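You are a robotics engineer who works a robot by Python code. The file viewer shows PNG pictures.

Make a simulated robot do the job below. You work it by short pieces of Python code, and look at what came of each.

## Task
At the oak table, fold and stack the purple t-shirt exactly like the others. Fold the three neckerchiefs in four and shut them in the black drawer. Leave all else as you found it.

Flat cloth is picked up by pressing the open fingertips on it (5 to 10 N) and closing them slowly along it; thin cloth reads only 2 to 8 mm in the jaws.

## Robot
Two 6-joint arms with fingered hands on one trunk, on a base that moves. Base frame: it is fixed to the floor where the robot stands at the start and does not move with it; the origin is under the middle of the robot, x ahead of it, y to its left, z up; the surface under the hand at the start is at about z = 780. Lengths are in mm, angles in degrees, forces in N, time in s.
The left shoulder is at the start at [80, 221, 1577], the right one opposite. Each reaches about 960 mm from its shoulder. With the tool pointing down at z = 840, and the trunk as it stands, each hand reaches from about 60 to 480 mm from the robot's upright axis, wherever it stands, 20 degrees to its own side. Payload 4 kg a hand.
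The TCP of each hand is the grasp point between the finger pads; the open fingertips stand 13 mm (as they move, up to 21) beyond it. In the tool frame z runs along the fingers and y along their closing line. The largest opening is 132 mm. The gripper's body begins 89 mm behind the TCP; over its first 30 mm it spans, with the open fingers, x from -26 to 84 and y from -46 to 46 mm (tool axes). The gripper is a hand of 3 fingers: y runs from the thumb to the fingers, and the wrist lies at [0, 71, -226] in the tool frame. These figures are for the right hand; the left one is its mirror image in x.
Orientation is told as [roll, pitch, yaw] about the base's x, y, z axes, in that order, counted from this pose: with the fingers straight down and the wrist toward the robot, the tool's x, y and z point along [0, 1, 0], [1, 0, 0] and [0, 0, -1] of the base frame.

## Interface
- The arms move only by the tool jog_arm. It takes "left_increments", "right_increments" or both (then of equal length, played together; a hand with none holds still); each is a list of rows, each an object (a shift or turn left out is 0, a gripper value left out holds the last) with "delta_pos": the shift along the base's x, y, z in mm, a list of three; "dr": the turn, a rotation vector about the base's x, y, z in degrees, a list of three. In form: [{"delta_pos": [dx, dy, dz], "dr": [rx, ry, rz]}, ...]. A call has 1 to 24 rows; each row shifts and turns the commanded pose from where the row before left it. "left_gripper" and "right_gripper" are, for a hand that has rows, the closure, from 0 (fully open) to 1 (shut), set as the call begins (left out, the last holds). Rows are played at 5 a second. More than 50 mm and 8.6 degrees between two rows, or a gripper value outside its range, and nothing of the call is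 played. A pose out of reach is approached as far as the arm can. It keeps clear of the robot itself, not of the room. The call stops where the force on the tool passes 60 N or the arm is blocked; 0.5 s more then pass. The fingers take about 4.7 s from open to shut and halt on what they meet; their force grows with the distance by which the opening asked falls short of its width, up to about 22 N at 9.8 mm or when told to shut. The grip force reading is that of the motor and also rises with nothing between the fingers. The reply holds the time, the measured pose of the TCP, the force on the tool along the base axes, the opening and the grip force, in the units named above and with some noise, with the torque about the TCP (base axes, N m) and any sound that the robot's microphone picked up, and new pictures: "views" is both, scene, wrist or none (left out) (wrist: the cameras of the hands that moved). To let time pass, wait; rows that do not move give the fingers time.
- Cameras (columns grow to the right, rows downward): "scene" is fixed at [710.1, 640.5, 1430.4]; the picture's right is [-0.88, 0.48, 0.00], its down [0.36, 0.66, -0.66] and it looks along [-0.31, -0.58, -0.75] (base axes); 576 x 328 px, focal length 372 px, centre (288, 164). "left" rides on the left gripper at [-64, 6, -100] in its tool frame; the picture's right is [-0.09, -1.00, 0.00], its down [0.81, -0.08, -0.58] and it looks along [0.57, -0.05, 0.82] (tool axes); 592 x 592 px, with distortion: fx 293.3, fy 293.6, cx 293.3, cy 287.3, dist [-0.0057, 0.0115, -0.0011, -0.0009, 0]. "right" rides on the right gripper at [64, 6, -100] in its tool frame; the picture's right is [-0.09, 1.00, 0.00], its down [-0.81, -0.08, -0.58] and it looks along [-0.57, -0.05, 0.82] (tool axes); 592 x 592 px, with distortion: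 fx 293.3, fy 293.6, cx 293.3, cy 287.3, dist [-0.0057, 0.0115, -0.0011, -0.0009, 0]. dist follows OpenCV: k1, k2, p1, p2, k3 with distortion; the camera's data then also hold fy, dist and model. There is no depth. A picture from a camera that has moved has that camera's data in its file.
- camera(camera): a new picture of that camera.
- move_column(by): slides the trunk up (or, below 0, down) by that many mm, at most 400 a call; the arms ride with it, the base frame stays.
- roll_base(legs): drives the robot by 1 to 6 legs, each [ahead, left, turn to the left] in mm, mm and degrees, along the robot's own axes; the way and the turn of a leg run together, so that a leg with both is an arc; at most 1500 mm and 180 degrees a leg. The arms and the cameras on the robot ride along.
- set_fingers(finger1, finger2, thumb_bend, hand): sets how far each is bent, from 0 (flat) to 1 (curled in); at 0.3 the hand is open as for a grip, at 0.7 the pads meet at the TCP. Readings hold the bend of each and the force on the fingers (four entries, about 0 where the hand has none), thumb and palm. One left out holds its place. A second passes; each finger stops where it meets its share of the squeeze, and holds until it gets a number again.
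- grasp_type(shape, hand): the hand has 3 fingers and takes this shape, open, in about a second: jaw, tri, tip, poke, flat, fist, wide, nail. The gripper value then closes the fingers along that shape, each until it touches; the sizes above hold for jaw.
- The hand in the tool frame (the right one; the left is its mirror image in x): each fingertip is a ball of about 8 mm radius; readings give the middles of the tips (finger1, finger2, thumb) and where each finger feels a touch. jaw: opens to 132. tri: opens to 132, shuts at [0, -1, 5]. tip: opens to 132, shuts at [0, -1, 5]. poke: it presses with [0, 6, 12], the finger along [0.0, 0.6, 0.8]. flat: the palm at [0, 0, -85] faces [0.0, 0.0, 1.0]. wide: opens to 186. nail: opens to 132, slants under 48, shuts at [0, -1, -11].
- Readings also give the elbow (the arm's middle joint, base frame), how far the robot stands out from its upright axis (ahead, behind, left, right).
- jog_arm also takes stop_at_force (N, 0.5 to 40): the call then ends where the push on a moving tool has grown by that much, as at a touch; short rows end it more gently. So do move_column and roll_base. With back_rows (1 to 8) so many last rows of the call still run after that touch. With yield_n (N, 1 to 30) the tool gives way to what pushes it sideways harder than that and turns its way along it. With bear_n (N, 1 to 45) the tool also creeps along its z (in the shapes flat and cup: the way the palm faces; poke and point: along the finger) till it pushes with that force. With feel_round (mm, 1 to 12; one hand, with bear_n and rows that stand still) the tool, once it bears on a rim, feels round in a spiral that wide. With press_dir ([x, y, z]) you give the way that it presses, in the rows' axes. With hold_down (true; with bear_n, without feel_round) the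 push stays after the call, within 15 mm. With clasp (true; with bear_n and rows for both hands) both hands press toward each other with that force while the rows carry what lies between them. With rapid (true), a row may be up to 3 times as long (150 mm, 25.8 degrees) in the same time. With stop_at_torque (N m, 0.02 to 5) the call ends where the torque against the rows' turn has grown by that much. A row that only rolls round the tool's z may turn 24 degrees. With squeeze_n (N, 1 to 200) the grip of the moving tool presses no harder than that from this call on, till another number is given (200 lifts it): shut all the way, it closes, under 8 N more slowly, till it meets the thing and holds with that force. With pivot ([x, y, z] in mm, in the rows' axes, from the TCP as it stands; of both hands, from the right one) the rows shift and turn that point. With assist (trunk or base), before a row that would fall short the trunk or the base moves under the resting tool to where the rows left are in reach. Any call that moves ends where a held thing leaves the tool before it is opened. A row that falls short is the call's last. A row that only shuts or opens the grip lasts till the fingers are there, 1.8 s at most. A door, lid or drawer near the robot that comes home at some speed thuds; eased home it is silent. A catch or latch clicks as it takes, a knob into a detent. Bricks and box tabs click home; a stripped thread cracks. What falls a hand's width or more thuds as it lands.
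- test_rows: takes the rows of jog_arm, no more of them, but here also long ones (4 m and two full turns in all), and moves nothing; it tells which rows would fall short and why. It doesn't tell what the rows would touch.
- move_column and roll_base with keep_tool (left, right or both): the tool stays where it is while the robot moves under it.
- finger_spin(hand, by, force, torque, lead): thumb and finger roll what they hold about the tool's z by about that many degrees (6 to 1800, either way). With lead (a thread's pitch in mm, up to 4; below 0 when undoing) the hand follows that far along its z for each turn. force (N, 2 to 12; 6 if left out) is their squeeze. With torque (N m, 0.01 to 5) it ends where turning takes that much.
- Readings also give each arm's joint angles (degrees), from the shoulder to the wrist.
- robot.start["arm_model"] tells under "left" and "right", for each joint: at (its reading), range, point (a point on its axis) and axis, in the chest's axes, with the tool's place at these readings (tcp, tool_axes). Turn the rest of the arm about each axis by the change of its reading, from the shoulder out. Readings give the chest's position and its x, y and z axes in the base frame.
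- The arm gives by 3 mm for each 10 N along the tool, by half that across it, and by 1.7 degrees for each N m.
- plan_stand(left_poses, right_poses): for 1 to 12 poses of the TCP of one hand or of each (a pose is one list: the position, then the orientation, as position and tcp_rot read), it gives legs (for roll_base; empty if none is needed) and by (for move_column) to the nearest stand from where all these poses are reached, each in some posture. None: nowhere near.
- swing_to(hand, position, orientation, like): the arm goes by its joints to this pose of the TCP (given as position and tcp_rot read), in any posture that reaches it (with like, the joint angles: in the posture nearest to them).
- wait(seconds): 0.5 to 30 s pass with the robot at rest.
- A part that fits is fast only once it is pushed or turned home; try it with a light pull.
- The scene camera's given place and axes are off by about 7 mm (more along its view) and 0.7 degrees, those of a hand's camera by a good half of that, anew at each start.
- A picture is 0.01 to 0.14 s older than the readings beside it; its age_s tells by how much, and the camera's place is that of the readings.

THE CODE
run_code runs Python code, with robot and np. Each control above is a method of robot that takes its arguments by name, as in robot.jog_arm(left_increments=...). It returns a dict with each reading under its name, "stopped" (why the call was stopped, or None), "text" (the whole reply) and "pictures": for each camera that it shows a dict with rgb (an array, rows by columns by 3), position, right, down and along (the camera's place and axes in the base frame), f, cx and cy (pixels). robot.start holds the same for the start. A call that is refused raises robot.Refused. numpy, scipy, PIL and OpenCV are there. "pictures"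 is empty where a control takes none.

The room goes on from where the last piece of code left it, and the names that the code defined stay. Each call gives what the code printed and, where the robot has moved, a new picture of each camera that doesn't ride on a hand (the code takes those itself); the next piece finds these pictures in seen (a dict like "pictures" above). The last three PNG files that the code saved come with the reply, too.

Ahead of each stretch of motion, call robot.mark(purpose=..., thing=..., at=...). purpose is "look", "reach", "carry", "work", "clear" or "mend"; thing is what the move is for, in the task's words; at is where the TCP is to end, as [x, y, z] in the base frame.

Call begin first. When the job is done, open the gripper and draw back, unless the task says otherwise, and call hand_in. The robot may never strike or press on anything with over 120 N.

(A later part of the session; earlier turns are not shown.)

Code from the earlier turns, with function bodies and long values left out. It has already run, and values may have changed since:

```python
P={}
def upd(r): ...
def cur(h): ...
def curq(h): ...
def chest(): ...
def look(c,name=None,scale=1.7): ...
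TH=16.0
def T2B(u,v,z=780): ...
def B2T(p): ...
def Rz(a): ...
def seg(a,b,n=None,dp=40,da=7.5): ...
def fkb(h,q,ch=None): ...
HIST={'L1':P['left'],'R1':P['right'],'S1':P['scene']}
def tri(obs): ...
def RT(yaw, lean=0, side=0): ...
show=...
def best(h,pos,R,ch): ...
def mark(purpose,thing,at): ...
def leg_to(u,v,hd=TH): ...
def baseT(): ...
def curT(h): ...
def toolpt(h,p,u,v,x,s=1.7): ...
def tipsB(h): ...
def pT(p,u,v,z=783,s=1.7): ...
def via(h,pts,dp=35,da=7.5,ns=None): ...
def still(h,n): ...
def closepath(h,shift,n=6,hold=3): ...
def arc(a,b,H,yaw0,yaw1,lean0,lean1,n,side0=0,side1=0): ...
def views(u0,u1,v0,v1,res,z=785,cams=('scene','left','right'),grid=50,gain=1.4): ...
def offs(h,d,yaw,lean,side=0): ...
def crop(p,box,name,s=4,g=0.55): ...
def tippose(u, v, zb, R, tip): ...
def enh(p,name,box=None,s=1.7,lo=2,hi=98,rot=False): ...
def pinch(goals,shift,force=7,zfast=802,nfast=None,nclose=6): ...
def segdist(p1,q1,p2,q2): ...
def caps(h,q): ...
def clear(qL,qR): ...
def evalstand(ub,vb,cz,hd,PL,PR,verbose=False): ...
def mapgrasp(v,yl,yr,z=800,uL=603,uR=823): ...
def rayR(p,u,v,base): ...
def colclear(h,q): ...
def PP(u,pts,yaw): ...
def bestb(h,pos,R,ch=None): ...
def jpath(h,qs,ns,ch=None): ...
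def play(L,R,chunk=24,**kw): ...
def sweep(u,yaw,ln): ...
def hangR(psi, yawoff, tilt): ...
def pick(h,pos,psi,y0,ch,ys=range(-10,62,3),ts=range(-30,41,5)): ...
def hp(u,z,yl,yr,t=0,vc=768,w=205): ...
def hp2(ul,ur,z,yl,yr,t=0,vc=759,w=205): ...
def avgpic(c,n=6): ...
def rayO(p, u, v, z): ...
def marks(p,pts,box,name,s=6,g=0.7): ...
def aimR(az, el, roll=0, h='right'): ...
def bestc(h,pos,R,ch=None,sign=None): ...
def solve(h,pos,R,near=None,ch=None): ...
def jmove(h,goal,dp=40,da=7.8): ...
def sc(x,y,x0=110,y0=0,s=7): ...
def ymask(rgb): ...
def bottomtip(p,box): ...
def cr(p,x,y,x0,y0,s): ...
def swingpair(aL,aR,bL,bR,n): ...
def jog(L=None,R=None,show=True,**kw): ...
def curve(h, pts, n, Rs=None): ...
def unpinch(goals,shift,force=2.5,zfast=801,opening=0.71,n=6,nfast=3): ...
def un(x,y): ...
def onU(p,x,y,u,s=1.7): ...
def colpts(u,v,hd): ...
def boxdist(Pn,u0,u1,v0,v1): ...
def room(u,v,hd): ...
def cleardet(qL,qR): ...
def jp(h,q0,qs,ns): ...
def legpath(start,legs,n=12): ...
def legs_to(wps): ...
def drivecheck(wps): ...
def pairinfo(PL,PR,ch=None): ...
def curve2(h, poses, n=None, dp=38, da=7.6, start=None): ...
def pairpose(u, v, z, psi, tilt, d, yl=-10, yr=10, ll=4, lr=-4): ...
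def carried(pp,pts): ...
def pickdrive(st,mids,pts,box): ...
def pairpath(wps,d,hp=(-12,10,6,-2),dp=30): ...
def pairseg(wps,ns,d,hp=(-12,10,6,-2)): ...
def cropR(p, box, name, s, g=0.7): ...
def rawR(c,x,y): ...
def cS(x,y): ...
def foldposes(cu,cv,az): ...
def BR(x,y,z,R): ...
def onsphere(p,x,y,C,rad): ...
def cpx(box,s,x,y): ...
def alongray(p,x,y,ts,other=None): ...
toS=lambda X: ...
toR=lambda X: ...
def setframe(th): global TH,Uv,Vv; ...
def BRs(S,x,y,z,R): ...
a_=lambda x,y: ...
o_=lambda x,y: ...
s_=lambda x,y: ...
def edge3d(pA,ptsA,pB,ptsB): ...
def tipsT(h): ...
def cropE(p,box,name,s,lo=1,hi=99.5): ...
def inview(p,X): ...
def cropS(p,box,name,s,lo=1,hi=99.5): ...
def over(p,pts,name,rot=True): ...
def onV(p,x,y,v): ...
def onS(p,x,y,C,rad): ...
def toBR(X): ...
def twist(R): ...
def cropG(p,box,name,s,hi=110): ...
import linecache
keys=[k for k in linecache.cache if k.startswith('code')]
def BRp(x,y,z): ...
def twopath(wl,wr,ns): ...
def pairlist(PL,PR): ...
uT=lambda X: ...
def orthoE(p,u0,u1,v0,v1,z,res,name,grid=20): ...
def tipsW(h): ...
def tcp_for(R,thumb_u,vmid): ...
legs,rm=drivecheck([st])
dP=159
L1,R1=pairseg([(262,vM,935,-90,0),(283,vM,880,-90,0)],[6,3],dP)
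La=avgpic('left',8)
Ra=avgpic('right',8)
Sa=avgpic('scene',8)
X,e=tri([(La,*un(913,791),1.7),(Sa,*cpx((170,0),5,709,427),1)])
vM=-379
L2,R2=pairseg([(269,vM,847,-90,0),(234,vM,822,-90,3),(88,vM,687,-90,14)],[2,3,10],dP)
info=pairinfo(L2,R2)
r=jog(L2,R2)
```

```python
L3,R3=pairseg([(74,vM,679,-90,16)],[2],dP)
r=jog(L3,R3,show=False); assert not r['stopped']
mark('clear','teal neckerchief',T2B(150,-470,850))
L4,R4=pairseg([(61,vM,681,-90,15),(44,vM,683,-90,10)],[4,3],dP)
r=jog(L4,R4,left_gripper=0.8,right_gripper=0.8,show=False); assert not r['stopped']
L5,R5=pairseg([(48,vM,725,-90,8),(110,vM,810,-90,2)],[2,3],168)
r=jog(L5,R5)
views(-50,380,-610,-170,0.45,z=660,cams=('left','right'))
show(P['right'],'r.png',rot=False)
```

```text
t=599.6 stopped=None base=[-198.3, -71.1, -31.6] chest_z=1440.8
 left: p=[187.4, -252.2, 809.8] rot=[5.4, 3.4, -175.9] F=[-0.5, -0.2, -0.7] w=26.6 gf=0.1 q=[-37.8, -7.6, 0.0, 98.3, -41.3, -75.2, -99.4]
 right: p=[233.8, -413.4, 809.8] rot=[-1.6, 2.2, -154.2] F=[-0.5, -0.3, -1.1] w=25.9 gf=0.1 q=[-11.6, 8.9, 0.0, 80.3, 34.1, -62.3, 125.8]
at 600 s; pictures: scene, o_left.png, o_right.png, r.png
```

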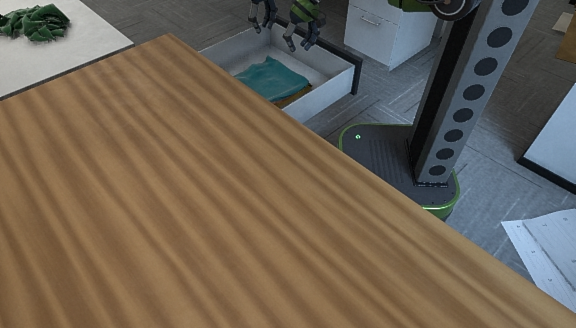

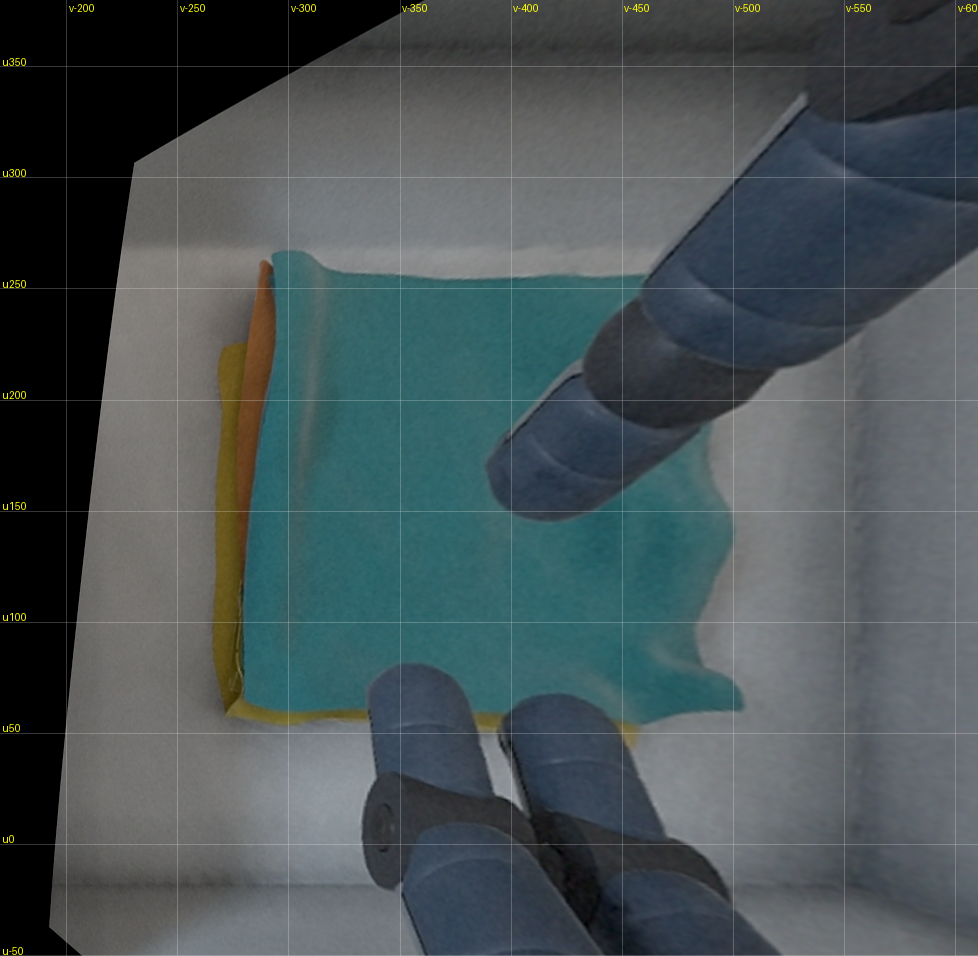

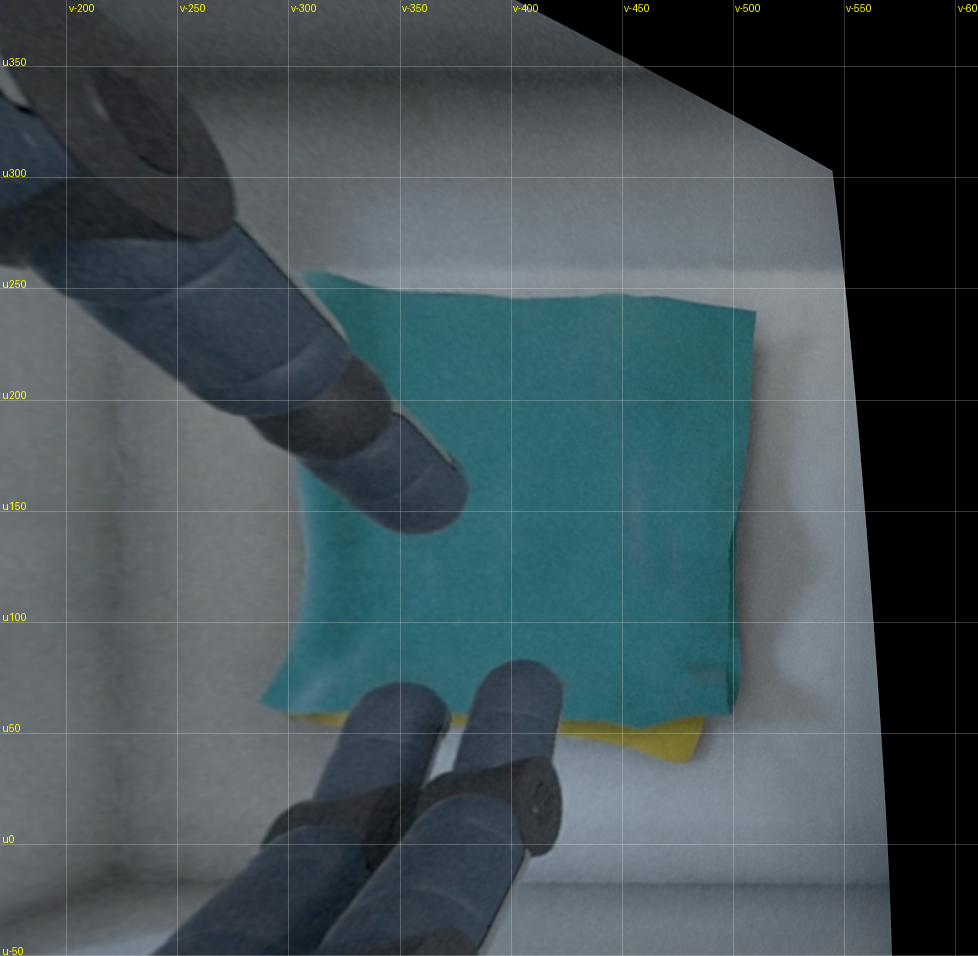

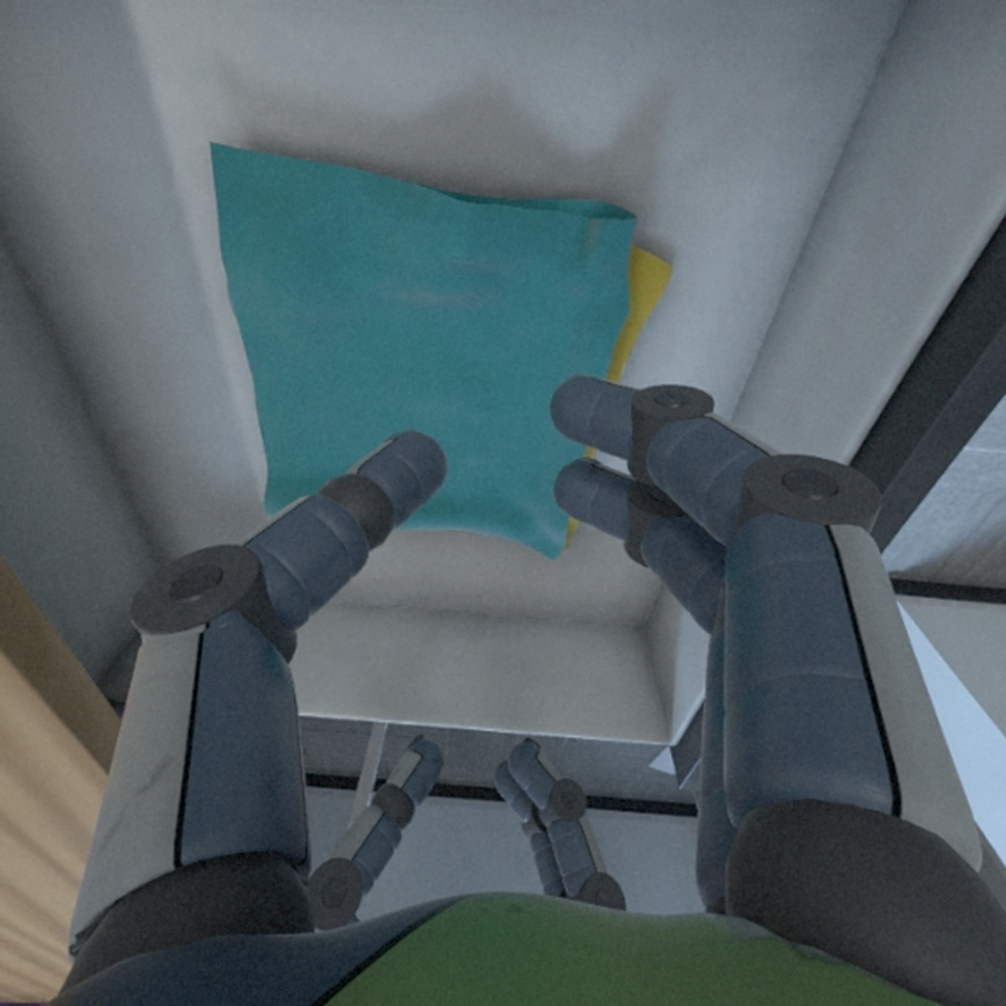

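```python
HIST['Rfin']=P['right']; HIST['Lfin']=P['left']
c0_,C0_=chest(); res=[]
for h in ('right','left'):
 for cz in (1441,1400,1361,1320):
  ch=(c0_+[0,0,cz-c0_[2]],C0_)
  for v in (-360,-390):
   for az in (0,-20,-35):
    for yw,ln in [(0,60),(0,68),(-45,55),(-90,45),(-90,55),(45,55),(-135,45),(180,45)]:
      R_=Rz(az)@RT(yw,ln,0); ms=[];qs=[]
      for u in (-100,0,100,200,325):
        q,m=best(h,T2B(u,v,715),R_,ch); ms.append(m); qs.append(q)
        if m<0: break
      if min(ms)>3:
        res.append((round(min(ms)),h,cz,v,az,yw,ln,round(min(colclear(h,q) for q in qs)),round(np.abs(np.diff(qs,axis=0)).max()),np.round(qs[0]).astype(int).tolist(),np.round(qs[-1]).astype(int).tolist()))
for cz in (1441,1400,1361,1320):
    for t in sorted([t for t in res if t[2]==cz],key=lambda t:-t[0])[:8]: print(t)
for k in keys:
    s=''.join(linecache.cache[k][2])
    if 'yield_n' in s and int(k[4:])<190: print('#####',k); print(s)
```

```text
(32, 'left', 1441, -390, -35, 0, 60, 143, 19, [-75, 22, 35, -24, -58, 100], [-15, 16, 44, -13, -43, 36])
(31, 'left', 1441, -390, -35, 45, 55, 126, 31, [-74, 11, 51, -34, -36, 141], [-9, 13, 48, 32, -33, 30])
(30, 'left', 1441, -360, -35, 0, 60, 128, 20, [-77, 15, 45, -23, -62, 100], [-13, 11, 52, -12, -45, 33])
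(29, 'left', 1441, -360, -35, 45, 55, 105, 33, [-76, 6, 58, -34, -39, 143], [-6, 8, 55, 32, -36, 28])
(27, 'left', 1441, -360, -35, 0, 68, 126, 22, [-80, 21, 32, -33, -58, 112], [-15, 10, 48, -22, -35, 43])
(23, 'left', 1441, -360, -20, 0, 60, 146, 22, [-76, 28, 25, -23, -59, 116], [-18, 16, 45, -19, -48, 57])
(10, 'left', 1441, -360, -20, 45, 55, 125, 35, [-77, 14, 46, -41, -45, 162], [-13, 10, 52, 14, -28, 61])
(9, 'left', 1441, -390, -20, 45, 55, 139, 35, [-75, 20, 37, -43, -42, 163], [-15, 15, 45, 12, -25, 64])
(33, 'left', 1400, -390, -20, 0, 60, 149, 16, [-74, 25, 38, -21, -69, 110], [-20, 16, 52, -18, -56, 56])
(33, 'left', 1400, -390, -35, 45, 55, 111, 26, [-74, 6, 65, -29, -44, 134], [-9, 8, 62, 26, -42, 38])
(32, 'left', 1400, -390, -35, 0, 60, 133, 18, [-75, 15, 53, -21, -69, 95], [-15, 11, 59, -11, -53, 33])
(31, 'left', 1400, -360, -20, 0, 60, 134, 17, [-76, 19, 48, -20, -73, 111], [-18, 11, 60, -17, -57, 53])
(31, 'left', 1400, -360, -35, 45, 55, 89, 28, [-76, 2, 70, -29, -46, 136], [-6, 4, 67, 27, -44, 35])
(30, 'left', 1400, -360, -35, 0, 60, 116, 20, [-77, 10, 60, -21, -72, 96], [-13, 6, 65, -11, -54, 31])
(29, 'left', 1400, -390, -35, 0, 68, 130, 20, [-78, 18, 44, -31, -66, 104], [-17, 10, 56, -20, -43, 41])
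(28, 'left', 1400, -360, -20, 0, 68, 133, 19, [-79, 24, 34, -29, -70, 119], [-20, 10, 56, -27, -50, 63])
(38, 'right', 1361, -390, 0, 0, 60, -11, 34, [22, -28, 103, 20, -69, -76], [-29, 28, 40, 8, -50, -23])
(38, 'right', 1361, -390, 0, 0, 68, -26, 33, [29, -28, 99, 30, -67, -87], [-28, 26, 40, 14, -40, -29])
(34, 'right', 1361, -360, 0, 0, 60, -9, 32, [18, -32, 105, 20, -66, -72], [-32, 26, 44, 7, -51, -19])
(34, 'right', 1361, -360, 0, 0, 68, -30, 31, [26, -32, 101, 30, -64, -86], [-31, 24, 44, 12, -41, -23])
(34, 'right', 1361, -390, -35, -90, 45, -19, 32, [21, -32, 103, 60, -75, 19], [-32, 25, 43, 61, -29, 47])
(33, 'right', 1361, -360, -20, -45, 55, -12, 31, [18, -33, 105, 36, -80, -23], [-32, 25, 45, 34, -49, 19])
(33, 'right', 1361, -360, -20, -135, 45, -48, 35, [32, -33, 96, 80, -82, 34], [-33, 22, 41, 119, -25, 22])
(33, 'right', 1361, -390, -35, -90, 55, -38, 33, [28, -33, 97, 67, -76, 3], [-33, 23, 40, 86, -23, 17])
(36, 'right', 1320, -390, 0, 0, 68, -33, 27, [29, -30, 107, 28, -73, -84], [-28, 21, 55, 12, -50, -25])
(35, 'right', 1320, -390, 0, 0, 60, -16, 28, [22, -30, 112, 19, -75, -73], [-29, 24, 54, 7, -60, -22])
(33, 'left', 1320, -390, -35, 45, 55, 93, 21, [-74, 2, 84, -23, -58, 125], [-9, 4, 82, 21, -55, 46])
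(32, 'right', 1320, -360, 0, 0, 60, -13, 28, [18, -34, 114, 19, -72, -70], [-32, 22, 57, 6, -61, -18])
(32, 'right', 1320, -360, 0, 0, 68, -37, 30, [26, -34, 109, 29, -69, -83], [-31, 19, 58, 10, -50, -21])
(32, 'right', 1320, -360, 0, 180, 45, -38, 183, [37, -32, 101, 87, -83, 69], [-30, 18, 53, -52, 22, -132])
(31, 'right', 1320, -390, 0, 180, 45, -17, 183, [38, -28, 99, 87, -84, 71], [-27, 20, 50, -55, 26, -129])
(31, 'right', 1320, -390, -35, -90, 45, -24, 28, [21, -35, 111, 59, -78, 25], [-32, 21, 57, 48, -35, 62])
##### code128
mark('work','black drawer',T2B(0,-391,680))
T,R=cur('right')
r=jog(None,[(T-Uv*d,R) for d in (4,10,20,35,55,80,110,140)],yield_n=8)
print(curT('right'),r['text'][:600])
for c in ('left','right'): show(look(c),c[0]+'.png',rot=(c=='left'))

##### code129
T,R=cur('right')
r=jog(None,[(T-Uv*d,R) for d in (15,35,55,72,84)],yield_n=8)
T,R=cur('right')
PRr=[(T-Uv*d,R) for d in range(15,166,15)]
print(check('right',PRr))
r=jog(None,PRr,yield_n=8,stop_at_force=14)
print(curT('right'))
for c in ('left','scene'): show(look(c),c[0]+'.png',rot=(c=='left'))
at 600 s; pictures: none, as the robot has not moved
```

```python
print([t for t in res if t[1]=='left' and t[5]<0 and t[2]>=1400][:8])
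RD=Rz(-32)@RT(0,60,0); vD=-380; zD=724
(ub,vb),hd=baseT(); S_=(ub,vb,hd-TH)
qLg,m=solve('left',T2B(-120,vD,zD+8),RD); print(np.round(qLg),m)
qLm,m=solve('left',T2B(-115,vD+15,840),Rz(-55)@RT(0,45,0)); print(np.round(qLm),m)
for x,y,z,R_ in [(330,-380,950,RT(-120,10,0)),(300,-420,950,RT(-130,10,-10)),(380,-420,980,RT(-130,15,-10)),(350,-480,980,RT(-140,15,-10))]:
    p,R=BRs(S_,x,y,z,R_); q,m=solve('right',p,R); print(np.round(B2T(p)),None if q is None else (np.round(q),round(m),round(clear(qLg,q)),round(clear(qLm,q)),round(colclear('right',q))))
print(curq('left'),curq('right'))
```

```text
[(22, 'left', 1400, -360, -35, -45, 55, 137, 17, [-76, 21, 44, -22, -93, 62], [-19, 12, 58, -38, -69, 14]), (11, 'left', 1400, -360, -35, -90, 45, 147, 23, [-77, 30, 26, -34, -103, 23], [-22, 15, 52, -61, -73, -15]), (24, 'left', 1400, -390, -35, -45, 55, 154, 19, [-74, 29, 31, -23, -88, 62], [-21, 17, 50, -39, -68, 17])]
[-77.  21.  40. -22. -64. 103.] 29.589939895863836
[-70.   2.  91.  -4. -91.  62.] 24.0182952713175
[-268. -514.  950.] (array([  51.,  -13.,  126.,   50., -114.,   87.]), 1, 45, 29, 65)
[-318. -519.  950.] (array([  57.,  -18.,  131.,   43., -108.,   83.]), 7, 41, 34, 55)
[-264. -578.  980.] (array([  47.,  -10.,  128.,   45., -102.,   92.]), 13, 45, 27, 78)
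[-328. -596.  980.] (array([  59.,   -7.,  125.,   49., -103.,   92.]), 12, 43, 26, 91)
[-37.8  -7.6  98.3 -41.3 -75.2 -99.4] [-11.6   8.9  80.3  34.1 -62.3 125.8]
at 600 s; pictures: none, as the robot has not moved
```

```python
pR,RR_=BRs(S_,400,-450,985,RT(-140,15,-10)); qRg,m=solve('right',pR,RR_); print(np.round(qRg),m,np.round(B2T(pR)))
qLm,m=solve('left',T2B(-110,vD+10,835),Rz(-60)@RT(0,42,0)); qLg,m2=solve('left',T2B(-112,vD,zD+2),RD); print(np.round(qLm),m,np.round(qLg),m2)
q0=curq('left'); qLa=(q0+qLm)/2
from scipy.interpolate import PchipInterpolator
sL=PchipInterpolator([0,18,24],np.array([q0,qLm,qLg])); QL=[sL(i) for i in range(1,25)]
sR=PchipInterpolator([0,14,24],np.array([curq('right'),qRg,qRg])); QR=[sR(i) for i in range(1,25)]
PL=[fkb('left',q,None) for q in QL]; PR=[fkb('right',q,None) for q in QR]
print([np.round(B2T(p[0])).astype(int).tolist() for p in PL]); print([np.round(B2T(p[0])).astype(int).tolist() for p in PR[:15]])
print(pairinfo(PL,PR)); print([t[:2] for t in pairlist(PL,PR)])
```

```text
[ 48.  -6. 125.  45. -97.  99.] 17.949124878866115 [-273. -613.  985.]
[-67.   2.  91.  -2. -92.  54.] 22.79183249090022 [-77.  21.  39. -23. -62. 103.] 30.42943622815426
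[[72, -300, 805], [40, -308, 802], [13, -316, 803], [-10, -323, 805], [-30, -330, 807], [-46, -337, 810], [-59, -344, 813], [-69, -350, 816], [-77, -355, 818], [-84, -360, 820], [-89, -364, 822], [-92, -368, 824], [-95, -371, 825], [-98, -373, 827], [-100, -374, 829], [-103, -373, 831], [-106, -372, 833], [-110, -370, 835], [-113, -369, 829], [-113, -373, 812], [-113, -377, 789], [-111, -381, 765], [-111, -382, 743], [-112, -380, 726]]
[[75, -501, 830], [38, -536, 848], [-2, -565, 866], [-42, -587, 884], [-81, -603, 900], [-118, -614, 916], [-153, -620, 931], [-183, -622, 944], [-210, -622, 956], [-232, -620, 966], [-250, -618, 974], [-262, -615, 980], [-270, -614, 984], [-273, -613, 985], [-273, -613, 985]]
{'clear': 25, 'at': 19, 'margin': 18, 'jump': 12, 'qL': [-77, 21, 39, -23, -63, 103], 'qR': [48, -6, 125, 45, -97, 99], 'step': [57.0, 11.1]}
[(84, 87), (108, 88), (126, 89), (138, 90), (146, 92), (150, 93), (149, 95), (146, 97), (140, 99), (131, 101), (122, 99), (112, 97), (102, 95), (91, 95), (80, 95), (69, 95), (57, 95), (45, 95), (33, 95), (25, 95), (27, 95), (38, 95), (52, 95), (53, 95)]
at 600 s; pictures: none, as the robot has not moved
```

```python
wl=[(B2T(PL[i][0])+[0,0,dz],PL[i][1]) for i,dz in [(2,22),(5,28),(9,20),(13,10),(17,0),(19,0),(21,0),(23,0)]]
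PL2=curve2('left',wl,dp=34,da=7.6); n=len(PL2)
sR=PchipInterpolator([0,n-6,n],np.array([curq('right'),qRg,qRg])); PR2=[fkb('right',sR(i),None) for i in range(1,n+1)]
PR2=curve2('right',[(B2T(PR[i][0]),PR[i][1]) for i in (2,5,8,13)],n=n-8); PR2+=[PR2[-1]]*8
info=pairinfo(PL2,PR2); print(n,info); assert info['margin']>5 and info['clear']>15 and info['step'][0]<48 and info['step'][1]<8.5
mark('reach','black drawer',T2B(-78,vD,zD))
r=play(PL2,PR2,left_gripper=0.97)
print(curT('left'),curT('right'))
La=avgpic('left',4); show(La,'l.png'); cropS(avgpic('scene',8),(190,0,420,140),'s.png',5)
```

```text
24 {'clear': 25, 'at': 20, 'margin': 18, 'jump': 19, 'qL': [-77, 21, 39, -23, -63, 103], 'qR': [48, -6, 125, 45, -97, 99], 'step': [30.7, 7.3]}
t=605.9 stopped=None base=[-198.3, -71.1, -31.6] chest_z=1440.9
 left: p=[-2.6, -396.5, 725.8] rot=[-0.4, -60.1, -15.6] F=[-1.4, -0.1, -0.4] w=4.0 gf=0.1 q=[-76.8, 20.8, 0.0, 39.3, -22.8, -62.6, 103.5]
 right: p=[-92.8, -665.6, 984.4] rot=[17.3, 4.8, -169.0] F=[-0.4, 1.1, -0.1] w=25.9 gf=0.0 q=[48.5, -6.2, 0.0, 124.8, 45.4, -97.6, 98.3]
[-111.8 -380.4  725.8] [-272.7 -614.2  984.4]
at 606 s; pictures: scene, l.png, s.png
```

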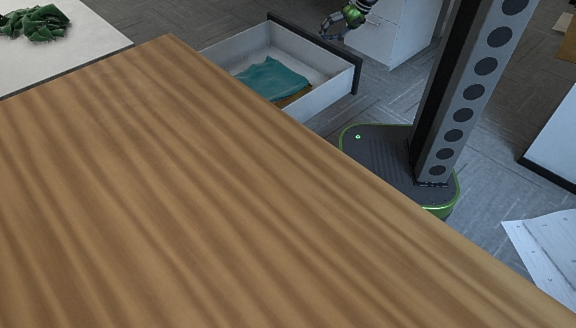

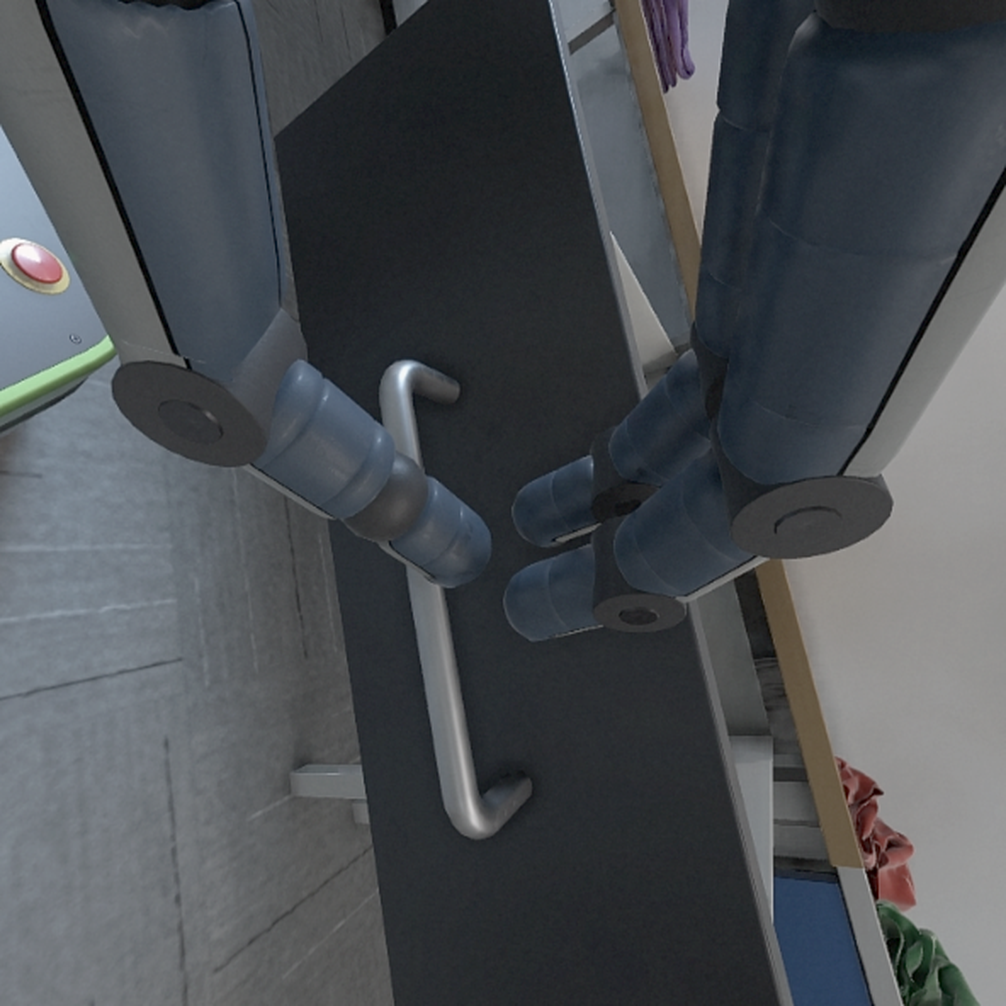

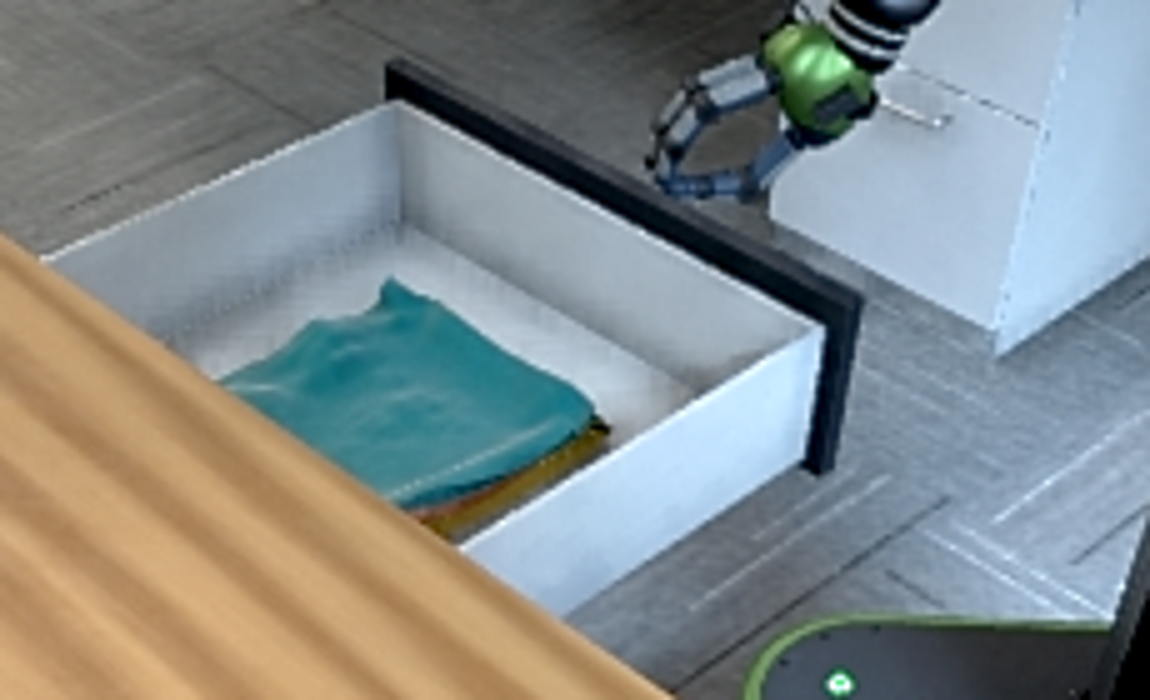

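```python
print([onU(La,*un(*q),-55).tolist() for q in [(640,400),(720,750),(452,392),(520,785)]])
T,R=cur('left'); zD=722
steps=[14,11,8,6,7,10,14,18,22,25,26,26,26,26,26,26,24,22,19,15,11,6,3]; cum=np.cumsum(steps); print(cum[-1],curT('left')[0]+cum[-1])
u0=curT('left')[0]
PL=[(T2B(u0+d,vD,zD+(3 if i==0 else 0)),RD) for i,d in enumerate(cum)]
info=pairinfo(PL,still('right',len(PL))); print(info); assert info['margin']>5 and info['clear']>15 and u0+cum[-1]<285
mark('work','black drawer',T2B(311,vD,zD))
r=jog(PL,None); print(r['text'][:500]); print(curT('left'))
La=avgpic('left',4); show(La,'l.png'); cropS(avgpic('scene',8),(150,0,380,140),'s.png',5)
```

```text
[[-55.0, -342.2, 752.9], [-55.0, -451.6, 752.9], [-55.0, -315.1, 683.7], [-55.0, -463.4, 682.8]]
391 279.2
{'clear': 66, 'at': 0, 'margin': 18, 'jump': 4, 'qL': [-22, 10, 54, -16, -49, 46], 'qR': [48, -6, 124, 45, -97, 99], 'step': [26.0, 0.2]}
t=611.1 stopped=None base=[-198.4, -71.2, -31.6] chest_z=1440.9
 left: p=[367.8, -289.3, 721.3] rot=[-0.1, -59.8, -16.2] F=[-12.9, -5.2, -3.3] w=4.0 gf=0.1 q=[-22.3, 9.3, 0.0, 55.3, -15.6, -49.6, 46.1]
time: 611.1
left_position: [367.8, -289.3, 721.3]
left_tcp_rot: [-0.1, -59.8, -16.2]
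left_ft_force: [-12.9, -5.2, -3.3]
left_wrist_torque: [0.03, -0.26, 0.06]
left_gripper_width: 4.0
left_gripper_force: 0.1
left_shape: jaw
left_bend: [0.69, 0.68, 0.69]
left_finger forces: [0.0, 12.7, 0.1, 0.0, 0.1, 0.0]
left_fingertips: [[-11.2, 10.4, 5.3], [11.8, 11.2, 5.0], [0.6, -10.6, 4.0]]
left_touch: [-, [16.4, 14.2, 11.4], -]
left_joint angles: [-22.3, 9.3, 0.0, 55.3, -15.6, -49.6, 46.1]
left_elbow: [42.0
[ 273.8 -379.5  721.3]
at 611 s; pictures: scene, l.png, s.png
```

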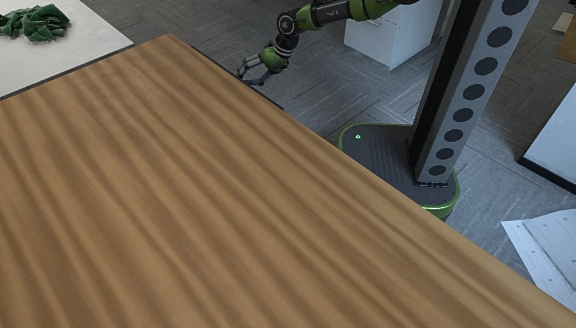

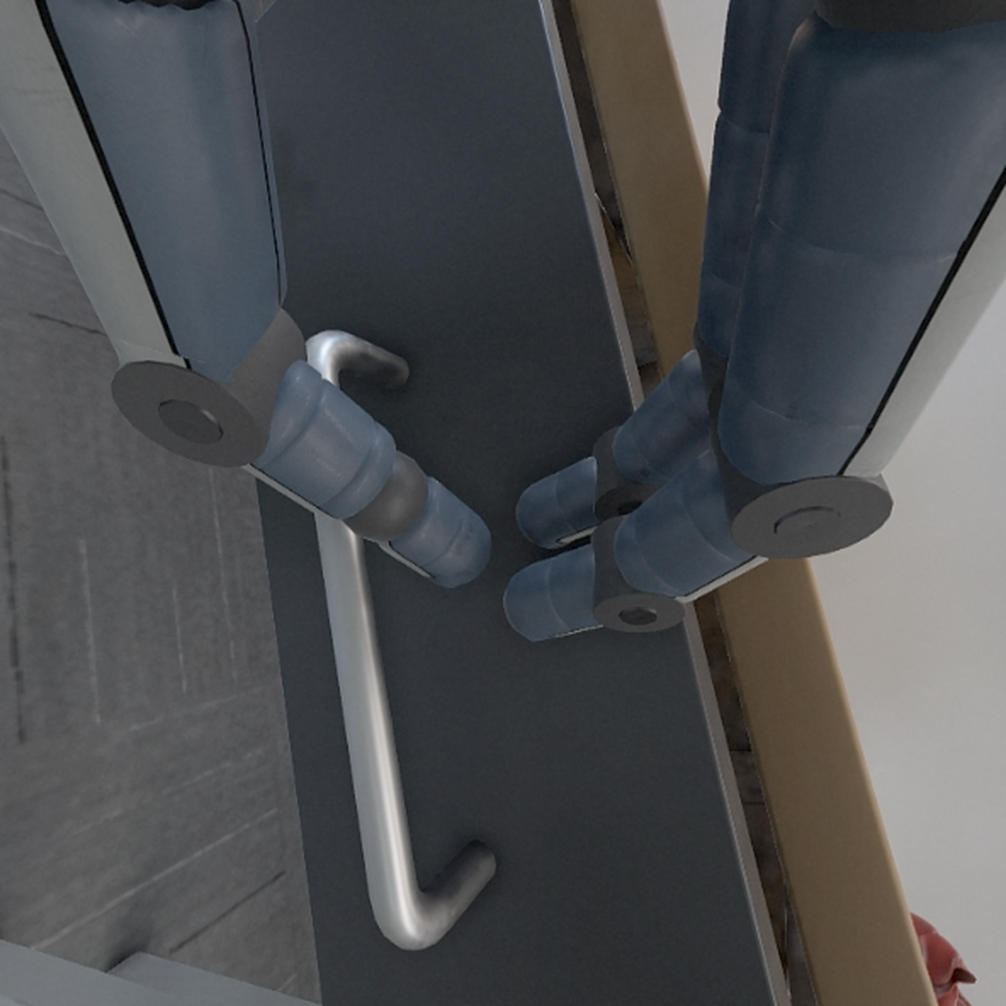

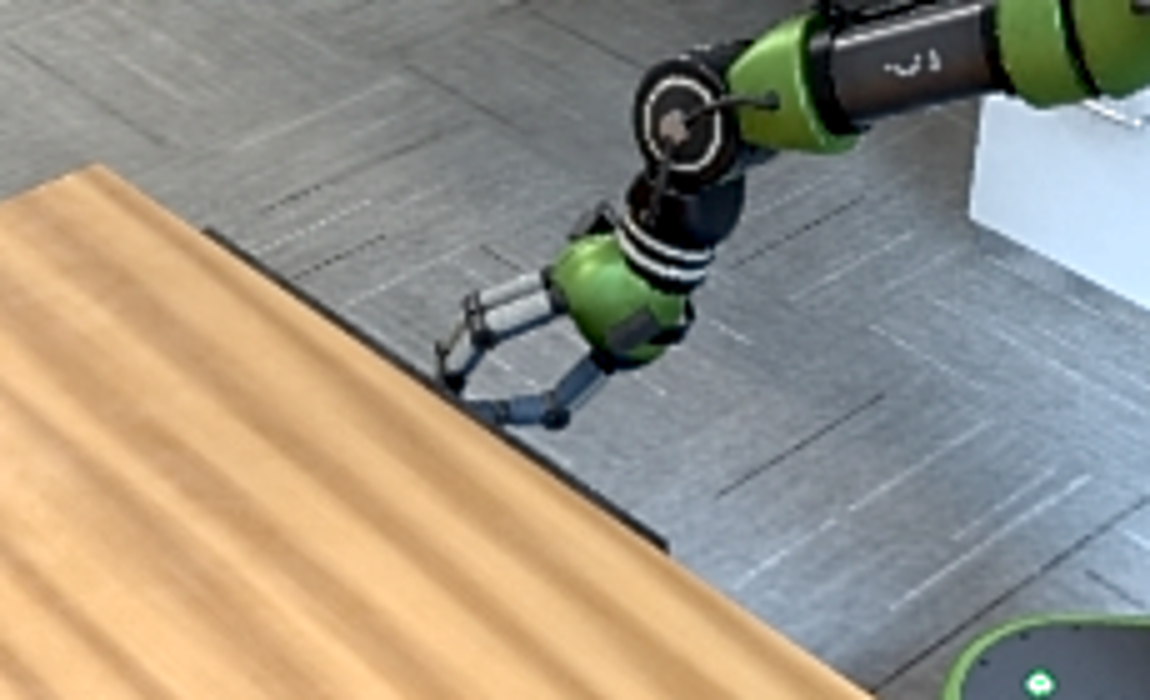

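```python
RD2=Rz(-32)@RT(0,66,0)
T,R=cur('left'); u0=curT('left')[0]
PL=seg((T,R),(T2B(u0+28,vD,721),RD2),7)+[(T2B(u0+28+3*i,vD,721),RD2) for i in range(1,9)]
print(pairinfo(PL,still('right',len(PL))))
r=jog(PL,None,stop_at_force=11); print(r['text'][:900]); print(curT('left'))
La=avgpic('left',4); show(La,'l.png'); cropS(avgpic('scene',8),(150,0,380,140),'s.png',5)
```

```text
{'clear': 96, 'at': 0, 'margin': 18, 'jump': 2, 'qL': [-17, 14, 45, -22, -38, 47], 'qR': [48, -6, 124, 45, -97, 99], 'step': [4.0, 0.9]}
t=614.2 stopped=stopped in row 13 (left hand): the force on the tool changed by as much as was asked; the commanded pose now lies on the row's line, as far along as the tool got base=[-198.2, -71.1, -31.6] chest_z=1440.8
 left: p=[401.4, -279.4, 720.6] rot=[0.2, -66.0, -16.0] F=[-11.4, -4.6, -3.4] w=3.2 gf=0.0 q=[-19.4, 11.6, 0.0, 48.5, -22.8, -40.6, 49.9]
!! stopped in row 13 (left hand) the force on the tool changed by as much as was asked; the commanded pose now lies on the row's line, as far along as the tool got
time: 614.2
left_position: [401.4, -279.4, 720.6]
left_tcp_rot: [0.2, -66.0, -16.0]
left_ft_force: [-11.4, -4.6, -3.4]
left_wrist_torque: [0.02, -0.09, 0.04]
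left_gripper_width: 3.2
left_gripper_force: 0.0
left_shape: jaw
left_bend: [0.69, 0.68, 0.69]
left_finger forces: [0.0, 10.8, 0.0, 0.1, 0.0, 0.1]
left_fingertips: [[-11.2, 10.4, 5.3], [12.2, 11.3, 5.9], [0.6, -10.6, 4.0]]
left_touch: [-, [15.5, 9.7, 15.2], -]
left_joint angles: [-19.4, 11.6, 0.0, 48.5, -22.8, -40.6, 49.9]
left_elbow: [55.0, -14.0, 1081.0]
right_position: [-92.0, -665.4, 984.3]
right_tcp_rot: [17.3, 4.8, -169.0]
right_ft_force: [-1.3, 1.5, -0.4]
right_wrist_torque: [-0.24, -0.21, 0.02]
right_gripper_width: 25.9
right_gripper_force: 0.1
right_shape: jaw
right_bend: [0.62, 0.62, 0.62]
right_finger forces: [0.1, 0.0, 0.0, 0.0, 0.0, 0.0]
right_fingertips: [[11.7, 21.3, 4.7], [-12.0, 20.8, 4.8], [0.1, -21.7, 4.5]]
right_j
[ 308.8 -379.2  720.6]
at 614 s; pictures: scene, l.png, s.png
```

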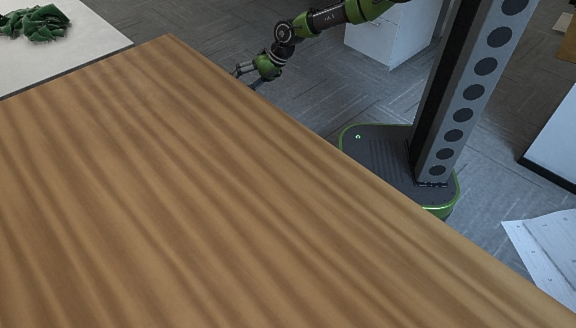

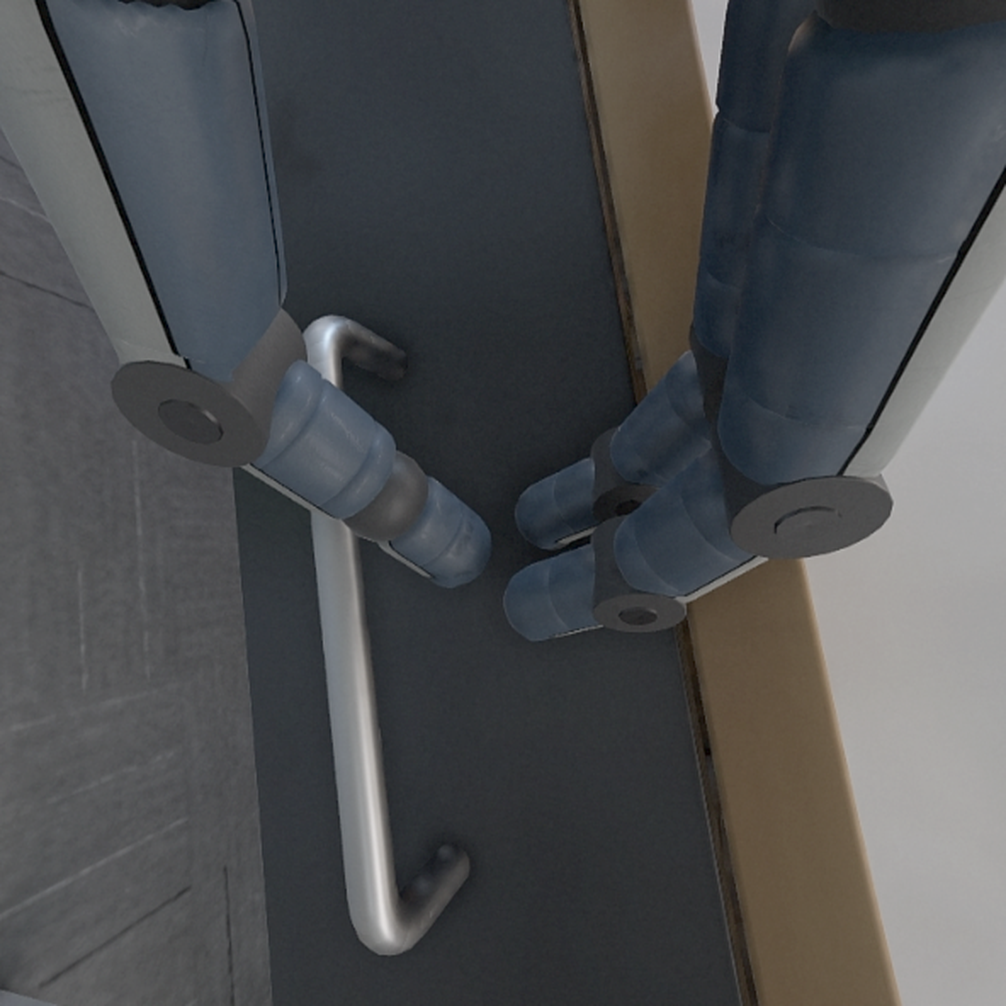

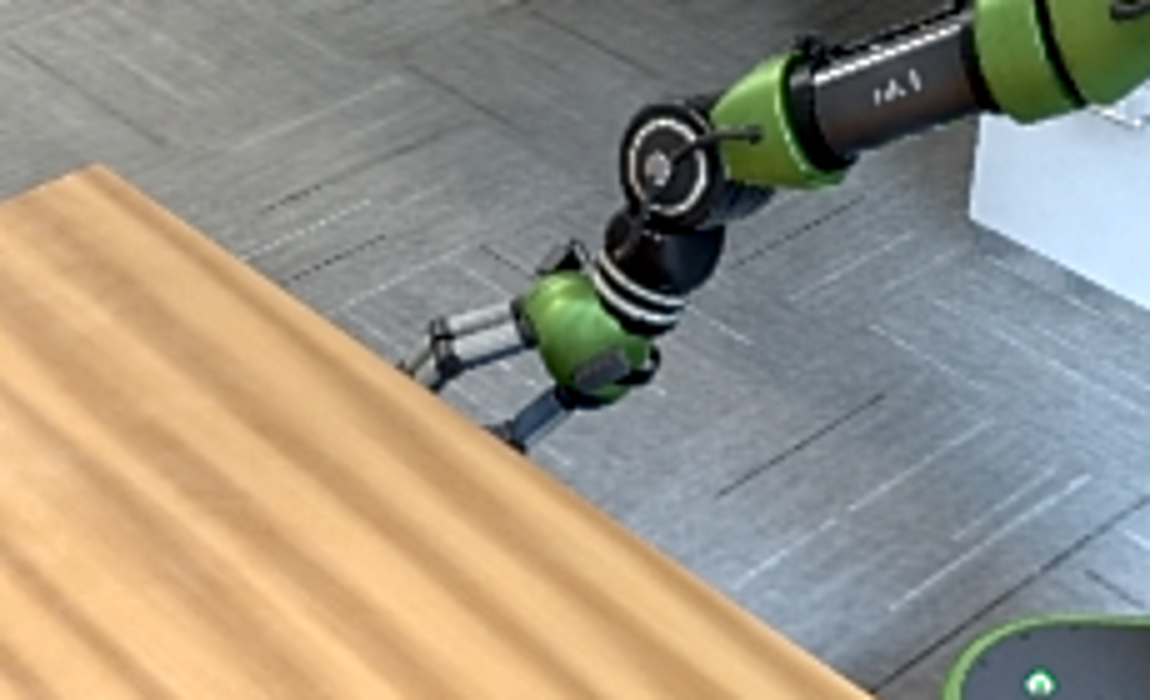

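```python
T,R=cur('left'); print('contact',np.round(B2T(T+R@np.array([15.5,9.7,15.2])),1)); Lsh=La
PL=curve2('left',[((285,vD,724),RD2),((235,vD+5,745),RD2),((110,-330,880),Rz(-38)@RT(0,52,0))],n=13)
info=pairinfo(PL,still('right',13)); print(info); assert info['margin']>5 and info['clear']>20
mark('clear','black drawer',PL[-1][0])
r=jog(PL[:4],None,show=False); assert not r['stopped']
Lsh2=look('left')
r=jog(PL[4:]+[PL[-1]]*4,still('right',13),left_gripper=0.3,right_gripper=0.3)
Lsh3=avgpic('left',4); show(Lsh2,'l2.png'); show(Lsh3,'l3.png'); show(avgpic('right',4),'r.png',rot=False)
```

```text
contact [ 332.2 -375.5  723.3]
{'clear': 80, 'at': 12, 'margin': 18, 'jump': 5, 'qL': [-42, -9, 107, -9, -90, 51], 'qR': [48, -6, 124, 45, -97, 99], 'step': [22.9, 1.7]}
t=618.2 stopped=None base=[-198.3, -71.1, -31.6] chest_z=1440.9
 left: p=[196.7, -287.2, 880.0] rot=[0.1, -51.7, -22.1] F=[-1.3, 0.1, -1.0] w=94.0 gf=0.1 q=[-42.5, -9.2, 0.0, 107.3, -9.2, -90.9, 51.2]
 right: p=[-92.5, -665.5, 984.4] rot=[17.3, 4.8, -169.0] F=[-0.8, 1.0, -0.2] w=93.2 gf=0.0 q=[48.6, -6.2, 0.0, 124.7, 45.4, -97.6, 98.2]
at 618 s; pictures: scene, l2.png, l3.png, r.png
```

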